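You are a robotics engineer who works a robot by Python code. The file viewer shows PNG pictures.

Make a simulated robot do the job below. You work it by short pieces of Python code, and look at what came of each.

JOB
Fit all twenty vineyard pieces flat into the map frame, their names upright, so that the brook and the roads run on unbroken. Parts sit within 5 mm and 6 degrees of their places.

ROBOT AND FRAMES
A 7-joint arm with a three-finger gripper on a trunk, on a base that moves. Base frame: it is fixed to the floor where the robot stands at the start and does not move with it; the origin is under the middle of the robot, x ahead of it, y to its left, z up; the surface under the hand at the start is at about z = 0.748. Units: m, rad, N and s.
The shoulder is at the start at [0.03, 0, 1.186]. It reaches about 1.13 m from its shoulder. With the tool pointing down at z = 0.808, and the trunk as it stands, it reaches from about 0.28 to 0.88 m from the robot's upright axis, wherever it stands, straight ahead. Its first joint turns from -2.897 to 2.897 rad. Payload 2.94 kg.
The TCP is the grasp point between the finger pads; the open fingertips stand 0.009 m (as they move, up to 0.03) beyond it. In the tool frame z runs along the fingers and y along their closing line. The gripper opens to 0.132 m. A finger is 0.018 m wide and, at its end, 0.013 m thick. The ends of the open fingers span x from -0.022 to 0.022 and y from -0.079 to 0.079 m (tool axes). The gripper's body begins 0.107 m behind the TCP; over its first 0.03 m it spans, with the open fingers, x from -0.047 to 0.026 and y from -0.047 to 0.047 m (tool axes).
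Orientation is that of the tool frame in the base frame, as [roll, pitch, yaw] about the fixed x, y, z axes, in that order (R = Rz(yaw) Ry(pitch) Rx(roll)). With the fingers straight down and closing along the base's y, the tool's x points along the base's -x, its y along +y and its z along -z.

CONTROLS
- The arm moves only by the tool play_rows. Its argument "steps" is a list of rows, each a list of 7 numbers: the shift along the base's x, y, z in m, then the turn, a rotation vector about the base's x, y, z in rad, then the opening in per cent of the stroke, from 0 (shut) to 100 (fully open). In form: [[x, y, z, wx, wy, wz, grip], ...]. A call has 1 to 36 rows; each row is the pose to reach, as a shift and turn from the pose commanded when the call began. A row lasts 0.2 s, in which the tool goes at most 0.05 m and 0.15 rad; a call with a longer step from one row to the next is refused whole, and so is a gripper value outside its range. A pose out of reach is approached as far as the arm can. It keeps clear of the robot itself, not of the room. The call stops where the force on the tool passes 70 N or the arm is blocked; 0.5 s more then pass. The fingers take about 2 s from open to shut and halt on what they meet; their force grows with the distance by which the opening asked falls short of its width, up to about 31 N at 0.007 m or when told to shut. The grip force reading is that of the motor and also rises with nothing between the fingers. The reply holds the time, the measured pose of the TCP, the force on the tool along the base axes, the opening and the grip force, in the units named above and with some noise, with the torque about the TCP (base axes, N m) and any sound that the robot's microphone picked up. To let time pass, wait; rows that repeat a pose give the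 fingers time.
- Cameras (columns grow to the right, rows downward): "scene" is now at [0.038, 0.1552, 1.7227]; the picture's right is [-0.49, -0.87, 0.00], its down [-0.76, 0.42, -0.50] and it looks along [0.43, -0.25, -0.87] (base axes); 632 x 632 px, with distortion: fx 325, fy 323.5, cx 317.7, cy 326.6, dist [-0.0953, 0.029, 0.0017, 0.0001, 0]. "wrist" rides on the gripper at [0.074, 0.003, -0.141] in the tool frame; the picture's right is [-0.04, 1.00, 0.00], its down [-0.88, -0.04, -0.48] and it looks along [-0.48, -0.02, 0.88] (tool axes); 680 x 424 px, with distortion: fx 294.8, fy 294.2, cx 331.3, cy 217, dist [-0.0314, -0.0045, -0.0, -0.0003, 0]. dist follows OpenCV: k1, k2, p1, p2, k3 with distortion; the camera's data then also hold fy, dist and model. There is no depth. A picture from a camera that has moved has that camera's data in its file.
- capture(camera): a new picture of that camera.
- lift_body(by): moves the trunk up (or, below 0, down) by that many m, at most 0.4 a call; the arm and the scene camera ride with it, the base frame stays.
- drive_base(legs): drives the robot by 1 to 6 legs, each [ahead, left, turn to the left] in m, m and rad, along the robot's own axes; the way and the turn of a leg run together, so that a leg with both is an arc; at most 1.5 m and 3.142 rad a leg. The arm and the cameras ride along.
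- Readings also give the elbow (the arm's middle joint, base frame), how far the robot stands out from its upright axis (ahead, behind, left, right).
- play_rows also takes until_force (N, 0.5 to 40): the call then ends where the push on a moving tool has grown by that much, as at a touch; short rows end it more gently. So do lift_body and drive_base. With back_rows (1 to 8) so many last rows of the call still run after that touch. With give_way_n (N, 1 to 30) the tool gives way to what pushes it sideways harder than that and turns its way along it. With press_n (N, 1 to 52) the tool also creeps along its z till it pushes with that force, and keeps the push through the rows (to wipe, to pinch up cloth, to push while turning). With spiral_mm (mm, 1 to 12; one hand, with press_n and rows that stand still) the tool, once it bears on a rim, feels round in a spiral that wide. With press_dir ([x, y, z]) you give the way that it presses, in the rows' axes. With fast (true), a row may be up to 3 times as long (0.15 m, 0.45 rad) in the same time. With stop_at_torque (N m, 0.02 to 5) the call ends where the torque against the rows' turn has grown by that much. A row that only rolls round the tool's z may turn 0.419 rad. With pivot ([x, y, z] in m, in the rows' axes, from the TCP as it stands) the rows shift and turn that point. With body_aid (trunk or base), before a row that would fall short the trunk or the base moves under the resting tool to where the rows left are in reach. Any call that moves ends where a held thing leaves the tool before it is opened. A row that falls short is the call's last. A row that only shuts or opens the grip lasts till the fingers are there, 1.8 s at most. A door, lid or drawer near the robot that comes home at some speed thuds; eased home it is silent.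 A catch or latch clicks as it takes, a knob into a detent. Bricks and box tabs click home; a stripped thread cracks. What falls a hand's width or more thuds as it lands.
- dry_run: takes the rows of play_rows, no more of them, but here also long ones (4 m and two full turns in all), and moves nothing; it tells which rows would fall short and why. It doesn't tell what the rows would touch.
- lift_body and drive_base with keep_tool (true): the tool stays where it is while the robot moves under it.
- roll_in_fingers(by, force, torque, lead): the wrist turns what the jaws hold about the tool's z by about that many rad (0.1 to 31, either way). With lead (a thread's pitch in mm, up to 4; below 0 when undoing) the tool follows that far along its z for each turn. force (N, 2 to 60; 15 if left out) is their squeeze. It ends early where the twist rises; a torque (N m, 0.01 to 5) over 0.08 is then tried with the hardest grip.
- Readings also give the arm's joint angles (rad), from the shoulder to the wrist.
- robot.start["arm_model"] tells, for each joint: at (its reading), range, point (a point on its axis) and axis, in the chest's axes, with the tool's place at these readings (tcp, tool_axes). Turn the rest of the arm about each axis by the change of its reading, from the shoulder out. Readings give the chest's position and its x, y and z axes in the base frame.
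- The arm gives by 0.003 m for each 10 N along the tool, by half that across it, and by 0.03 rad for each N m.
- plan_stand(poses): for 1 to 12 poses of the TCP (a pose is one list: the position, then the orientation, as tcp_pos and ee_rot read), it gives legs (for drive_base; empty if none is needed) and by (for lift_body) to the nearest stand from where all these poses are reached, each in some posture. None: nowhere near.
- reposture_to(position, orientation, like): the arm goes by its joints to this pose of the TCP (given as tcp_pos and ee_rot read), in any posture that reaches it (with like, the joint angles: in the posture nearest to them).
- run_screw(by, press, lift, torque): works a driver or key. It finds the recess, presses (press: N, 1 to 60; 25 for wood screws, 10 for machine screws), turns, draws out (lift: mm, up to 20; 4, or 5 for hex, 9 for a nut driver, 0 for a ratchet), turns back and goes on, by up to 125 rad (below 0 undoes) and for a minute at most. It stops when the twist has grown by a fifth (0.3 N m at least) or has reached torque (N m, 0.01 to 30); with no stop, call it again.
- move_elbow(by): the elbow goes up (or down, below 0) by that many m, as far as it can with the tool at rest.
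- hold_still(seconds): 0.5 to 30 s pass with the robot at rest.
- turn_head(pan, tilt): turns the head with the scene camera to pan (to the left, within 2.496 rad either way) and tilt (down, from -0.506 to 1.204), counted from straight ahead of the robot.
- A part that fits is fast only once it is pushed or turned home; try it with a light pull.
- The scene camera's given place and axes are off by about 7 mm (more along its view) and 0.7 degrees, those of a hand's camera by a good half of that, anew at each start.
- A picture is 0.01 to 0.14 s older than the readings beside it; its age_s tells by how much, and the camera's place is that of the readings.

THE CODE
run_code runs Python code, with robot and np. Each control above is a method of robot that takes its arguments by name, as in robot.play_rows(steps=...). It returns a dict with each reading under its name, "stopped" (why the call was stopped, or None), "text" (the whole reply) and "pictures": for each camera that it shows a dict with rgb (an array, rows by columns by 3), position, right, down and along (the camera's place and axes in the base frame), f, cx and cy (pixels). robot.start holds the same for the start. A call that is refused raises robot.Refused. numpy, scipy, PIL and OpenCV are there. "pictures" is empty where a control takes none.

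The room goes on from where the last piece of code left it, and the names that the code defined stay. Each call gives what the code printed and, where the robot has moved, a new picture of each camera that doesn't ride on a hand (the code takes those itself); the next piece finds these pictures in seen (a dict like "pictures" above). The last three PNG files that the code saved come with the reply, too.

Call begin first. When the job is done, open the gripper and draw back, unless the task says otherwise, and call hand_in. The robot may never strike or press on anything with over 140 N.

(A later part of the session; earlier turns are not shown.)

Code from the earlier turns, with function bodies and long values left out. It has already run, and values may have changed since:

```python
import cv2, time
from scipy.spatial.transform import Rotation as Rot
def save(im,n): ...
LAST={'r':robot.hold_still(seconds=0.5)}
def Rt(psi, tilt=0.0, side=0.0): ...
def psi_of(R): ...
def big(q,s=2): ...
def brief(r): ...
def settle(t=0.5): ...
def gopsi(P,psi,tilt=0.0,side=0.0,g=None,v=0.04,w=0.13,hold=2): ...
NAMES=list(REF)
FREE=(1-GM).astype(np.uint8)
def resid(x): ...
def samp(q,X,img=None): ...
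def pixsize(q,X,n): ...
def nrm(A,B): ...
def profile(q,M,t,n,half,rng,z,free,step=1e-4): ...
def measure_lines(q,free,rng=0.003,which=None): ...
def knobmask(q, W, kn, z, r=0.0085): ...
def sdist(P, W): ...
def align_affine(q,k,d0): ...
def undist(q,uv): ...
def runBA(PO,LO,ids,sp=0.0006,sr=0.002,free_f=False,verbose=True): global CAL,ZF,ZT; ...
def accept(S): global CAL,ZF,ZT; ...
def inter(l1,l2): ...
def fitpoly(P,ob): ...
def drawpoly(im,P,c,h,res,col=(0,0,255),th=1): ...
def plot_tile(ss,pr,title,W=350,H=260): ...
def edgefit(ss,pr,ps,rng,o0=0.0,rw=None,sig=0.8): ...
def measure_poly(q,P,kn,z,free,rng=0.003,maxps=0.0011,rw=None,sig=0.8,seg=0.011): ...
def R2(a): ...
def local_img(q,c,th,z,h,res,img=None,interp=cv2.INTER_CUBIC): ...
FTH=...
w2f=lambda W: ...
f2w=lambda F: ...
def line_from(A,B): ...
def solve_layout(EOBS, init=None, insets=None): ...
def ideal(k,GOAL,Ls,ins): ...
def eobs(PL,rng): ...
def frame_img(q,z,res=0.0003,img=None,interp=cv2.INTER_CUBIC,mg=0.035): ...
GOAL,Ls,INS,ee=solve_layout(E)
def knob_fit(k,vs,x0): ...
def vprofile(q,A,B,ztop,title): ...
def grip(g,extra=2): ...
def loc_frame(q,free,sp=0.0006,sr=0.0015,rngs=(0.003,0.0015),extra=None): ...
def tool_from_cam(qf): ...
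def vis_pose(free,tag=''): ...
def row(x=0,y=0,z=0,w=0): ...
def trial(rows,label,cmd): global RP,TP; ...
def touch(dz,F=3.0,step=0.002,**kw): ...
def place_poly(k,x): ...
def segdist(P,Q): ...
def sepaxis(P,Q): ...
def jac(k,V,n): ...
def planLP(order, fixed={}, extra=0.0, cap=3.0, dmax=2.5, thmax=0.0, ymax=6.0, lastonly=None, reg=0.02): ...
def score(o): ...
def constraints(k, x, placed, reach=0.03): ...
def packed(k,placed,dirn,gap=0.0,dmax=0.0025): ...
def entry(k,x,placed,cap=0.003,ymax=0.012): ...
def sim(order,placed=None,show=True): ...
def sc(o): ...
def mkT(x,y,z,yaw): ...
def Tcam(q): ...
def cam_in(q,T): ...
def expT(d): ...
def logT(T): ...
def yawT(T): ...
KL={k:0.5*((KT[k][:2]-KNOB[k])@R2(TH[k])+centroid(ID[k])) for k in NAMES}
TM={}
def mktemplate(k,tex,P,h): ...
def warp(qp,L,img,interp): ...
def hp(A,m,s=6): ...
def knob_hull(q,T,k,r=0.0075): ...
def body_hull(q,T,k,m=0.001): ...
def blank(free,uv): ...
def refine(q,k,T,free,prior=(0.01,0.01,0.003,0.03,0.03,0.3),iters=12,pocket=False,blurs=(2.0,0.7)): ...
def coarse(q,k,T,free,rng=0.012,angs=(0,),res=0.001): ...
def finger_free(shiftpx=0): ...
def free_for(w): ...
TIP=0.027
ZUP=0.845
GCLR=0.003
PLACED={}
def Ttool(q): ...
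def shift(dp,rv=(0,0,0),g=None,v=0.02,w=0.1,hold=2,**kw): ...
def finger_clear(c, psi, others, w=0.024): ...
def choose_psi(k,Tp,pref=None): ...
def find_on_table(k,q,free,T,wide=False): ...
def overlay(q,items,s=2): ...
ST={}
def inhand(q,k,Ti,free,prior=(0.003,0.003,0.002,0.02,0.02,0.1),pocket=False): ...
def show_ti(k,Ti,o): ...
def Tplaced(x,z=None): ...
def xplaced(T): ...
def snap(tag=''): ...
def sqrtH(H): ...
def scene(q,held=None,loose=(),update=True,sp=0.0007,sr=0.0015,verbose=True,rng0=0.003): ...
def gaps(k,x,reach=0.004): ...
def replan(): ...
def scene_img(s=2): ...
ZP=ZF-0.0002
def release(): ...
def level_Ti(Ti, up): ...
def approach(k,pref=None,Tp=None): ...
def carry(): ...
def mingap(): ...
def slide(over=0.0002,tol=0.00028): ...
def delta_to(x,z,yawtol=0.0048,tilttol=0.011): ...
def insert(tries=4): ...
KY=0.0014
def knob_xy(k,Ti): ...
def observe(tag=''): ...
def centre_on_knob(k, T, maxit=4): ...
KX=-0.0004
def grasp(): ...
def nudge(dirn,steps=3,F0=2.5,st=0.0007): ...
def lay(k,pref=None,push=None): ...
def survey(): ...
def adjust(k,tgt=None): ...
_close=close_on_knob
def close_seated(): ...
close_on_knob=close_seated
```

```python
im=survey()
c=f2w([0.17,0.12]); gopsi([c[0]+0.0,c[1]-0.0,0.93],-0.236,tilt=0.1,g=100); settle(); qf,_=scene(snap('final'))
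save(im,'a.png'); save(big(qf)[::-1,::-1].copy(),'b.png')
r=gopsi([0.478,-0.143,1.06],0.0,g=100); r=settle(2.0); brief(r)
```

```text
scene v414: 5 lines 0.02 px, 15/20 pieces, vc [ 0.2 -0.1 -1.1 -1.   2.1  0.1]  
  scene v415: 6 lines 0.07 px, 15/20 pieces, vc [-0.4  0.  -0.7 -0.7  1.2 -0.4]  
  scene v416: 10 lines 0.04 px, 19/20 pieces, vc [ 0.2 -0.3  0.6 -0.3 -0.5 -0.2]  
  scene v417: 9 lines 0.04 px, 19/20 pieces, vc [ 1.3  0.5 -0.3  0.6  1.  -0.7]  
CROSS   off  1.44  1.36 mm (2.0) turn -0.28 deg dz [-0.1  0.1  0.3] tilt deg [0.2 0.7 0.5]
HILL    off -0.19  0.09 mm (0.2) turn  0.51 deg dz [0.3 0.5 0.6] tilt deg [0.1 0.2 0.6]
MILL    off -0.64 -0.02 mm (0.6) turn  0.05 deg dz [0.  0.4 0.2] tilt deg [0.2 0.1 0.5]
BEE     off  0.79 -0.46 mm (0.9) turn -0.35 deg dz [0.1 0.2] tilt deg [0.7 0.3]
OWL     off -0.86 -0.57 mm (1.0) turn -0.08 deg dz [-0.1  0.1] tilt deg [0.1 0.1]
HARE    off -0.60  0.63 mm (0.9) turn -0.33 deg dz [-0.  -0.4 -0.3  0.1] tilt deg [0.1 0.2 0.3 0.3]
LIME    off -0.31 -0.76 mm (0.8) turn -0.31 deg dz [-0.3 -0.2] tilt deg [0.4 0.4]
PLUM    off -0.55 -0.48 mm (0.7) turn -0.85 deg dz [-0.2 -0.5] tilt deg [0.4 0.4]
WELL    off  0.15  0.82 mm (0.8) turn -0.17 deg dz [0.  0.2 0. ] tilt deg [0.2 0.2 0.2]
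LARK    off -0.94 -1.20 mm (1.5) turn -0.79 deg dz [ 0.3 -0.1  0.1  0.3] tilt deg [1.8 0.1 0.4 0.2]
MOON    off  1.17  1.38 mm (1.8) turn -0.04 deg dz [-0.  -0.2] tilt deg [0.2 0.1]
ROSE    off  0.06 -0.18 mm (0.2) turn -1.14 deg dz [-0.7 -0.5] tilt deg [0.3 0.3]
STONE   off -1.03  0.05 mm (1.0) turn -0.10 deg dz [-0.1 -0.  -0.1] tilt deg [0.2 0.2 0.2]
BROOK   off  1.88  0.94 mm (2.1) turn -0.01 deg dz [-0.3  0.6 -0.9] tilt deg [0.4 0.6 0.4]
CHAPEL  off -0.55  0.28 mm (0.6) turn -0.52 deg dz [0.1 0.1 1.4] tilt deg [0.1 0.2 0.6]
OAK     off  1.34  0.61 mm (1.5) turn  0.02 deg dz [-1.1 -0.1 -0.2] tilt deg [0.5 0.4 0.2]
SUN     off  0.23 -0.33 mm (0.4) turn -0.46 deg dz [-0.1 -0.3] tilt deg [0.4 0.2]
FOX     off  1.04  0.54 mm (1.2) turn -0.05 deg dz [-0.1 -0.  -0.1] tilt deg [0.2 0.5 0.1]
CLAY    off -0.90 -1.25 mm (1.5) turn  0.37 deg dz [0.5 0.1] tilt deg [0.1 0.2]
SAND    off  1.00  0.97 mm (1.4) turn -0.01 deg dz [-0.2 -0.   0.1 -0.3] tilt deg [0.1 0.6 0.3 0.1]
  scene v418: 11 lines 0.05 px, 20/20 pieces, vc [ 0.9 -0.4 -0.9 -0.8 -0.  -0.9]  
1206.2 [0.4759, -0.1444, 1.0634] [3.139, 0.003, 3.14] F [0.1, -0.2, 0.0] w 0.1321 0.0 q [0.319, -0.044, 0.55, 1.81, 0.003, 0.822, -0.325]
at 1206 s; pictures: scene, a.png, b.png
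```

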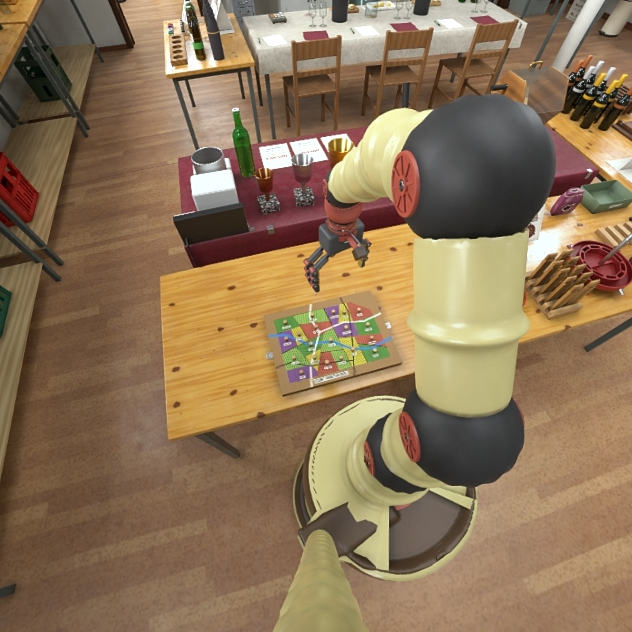

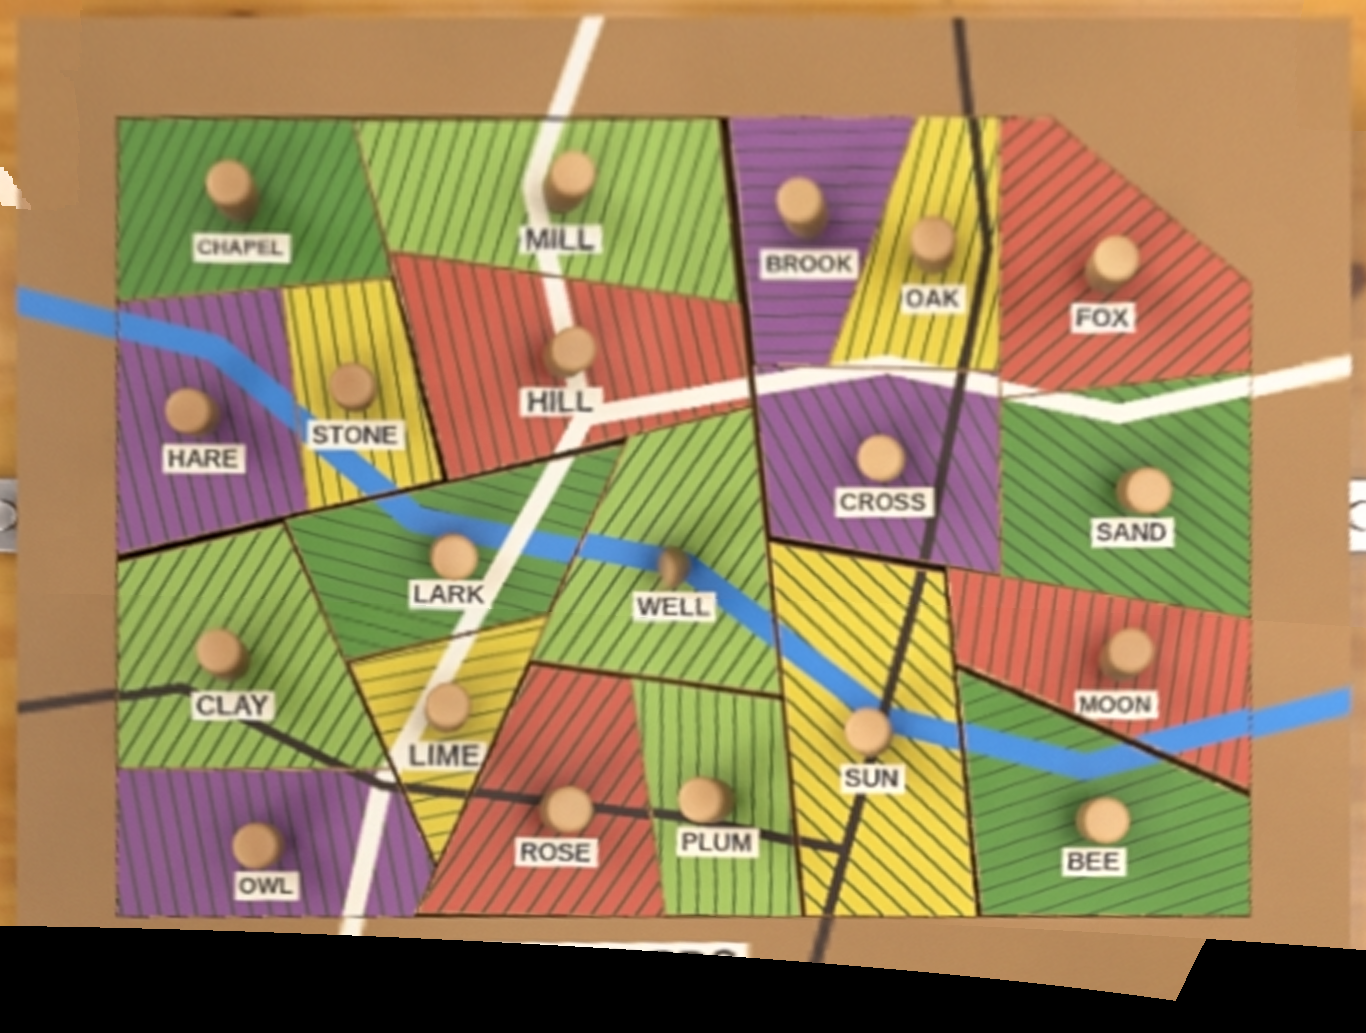

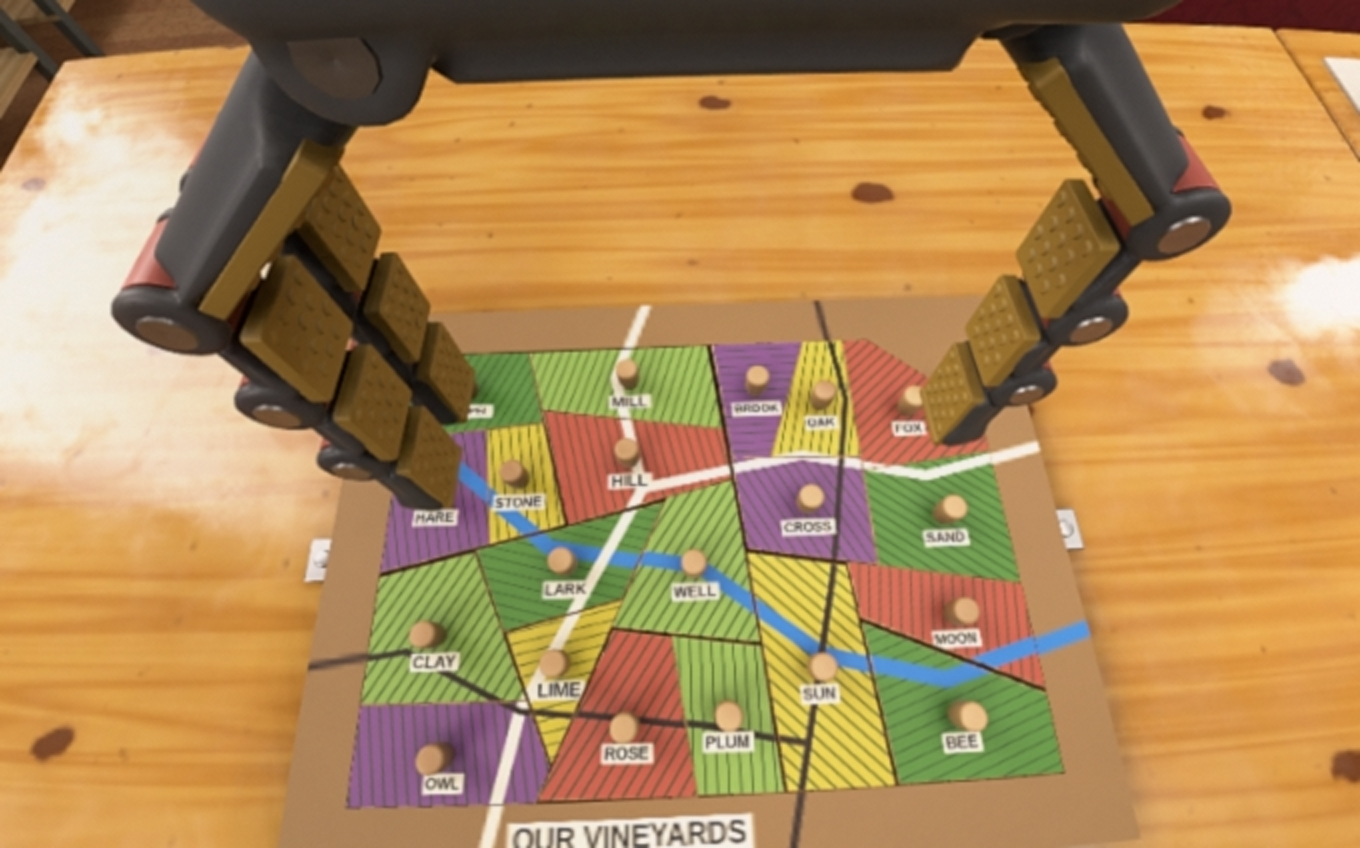

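Request:
hand_in()

```text
Handed in.
```

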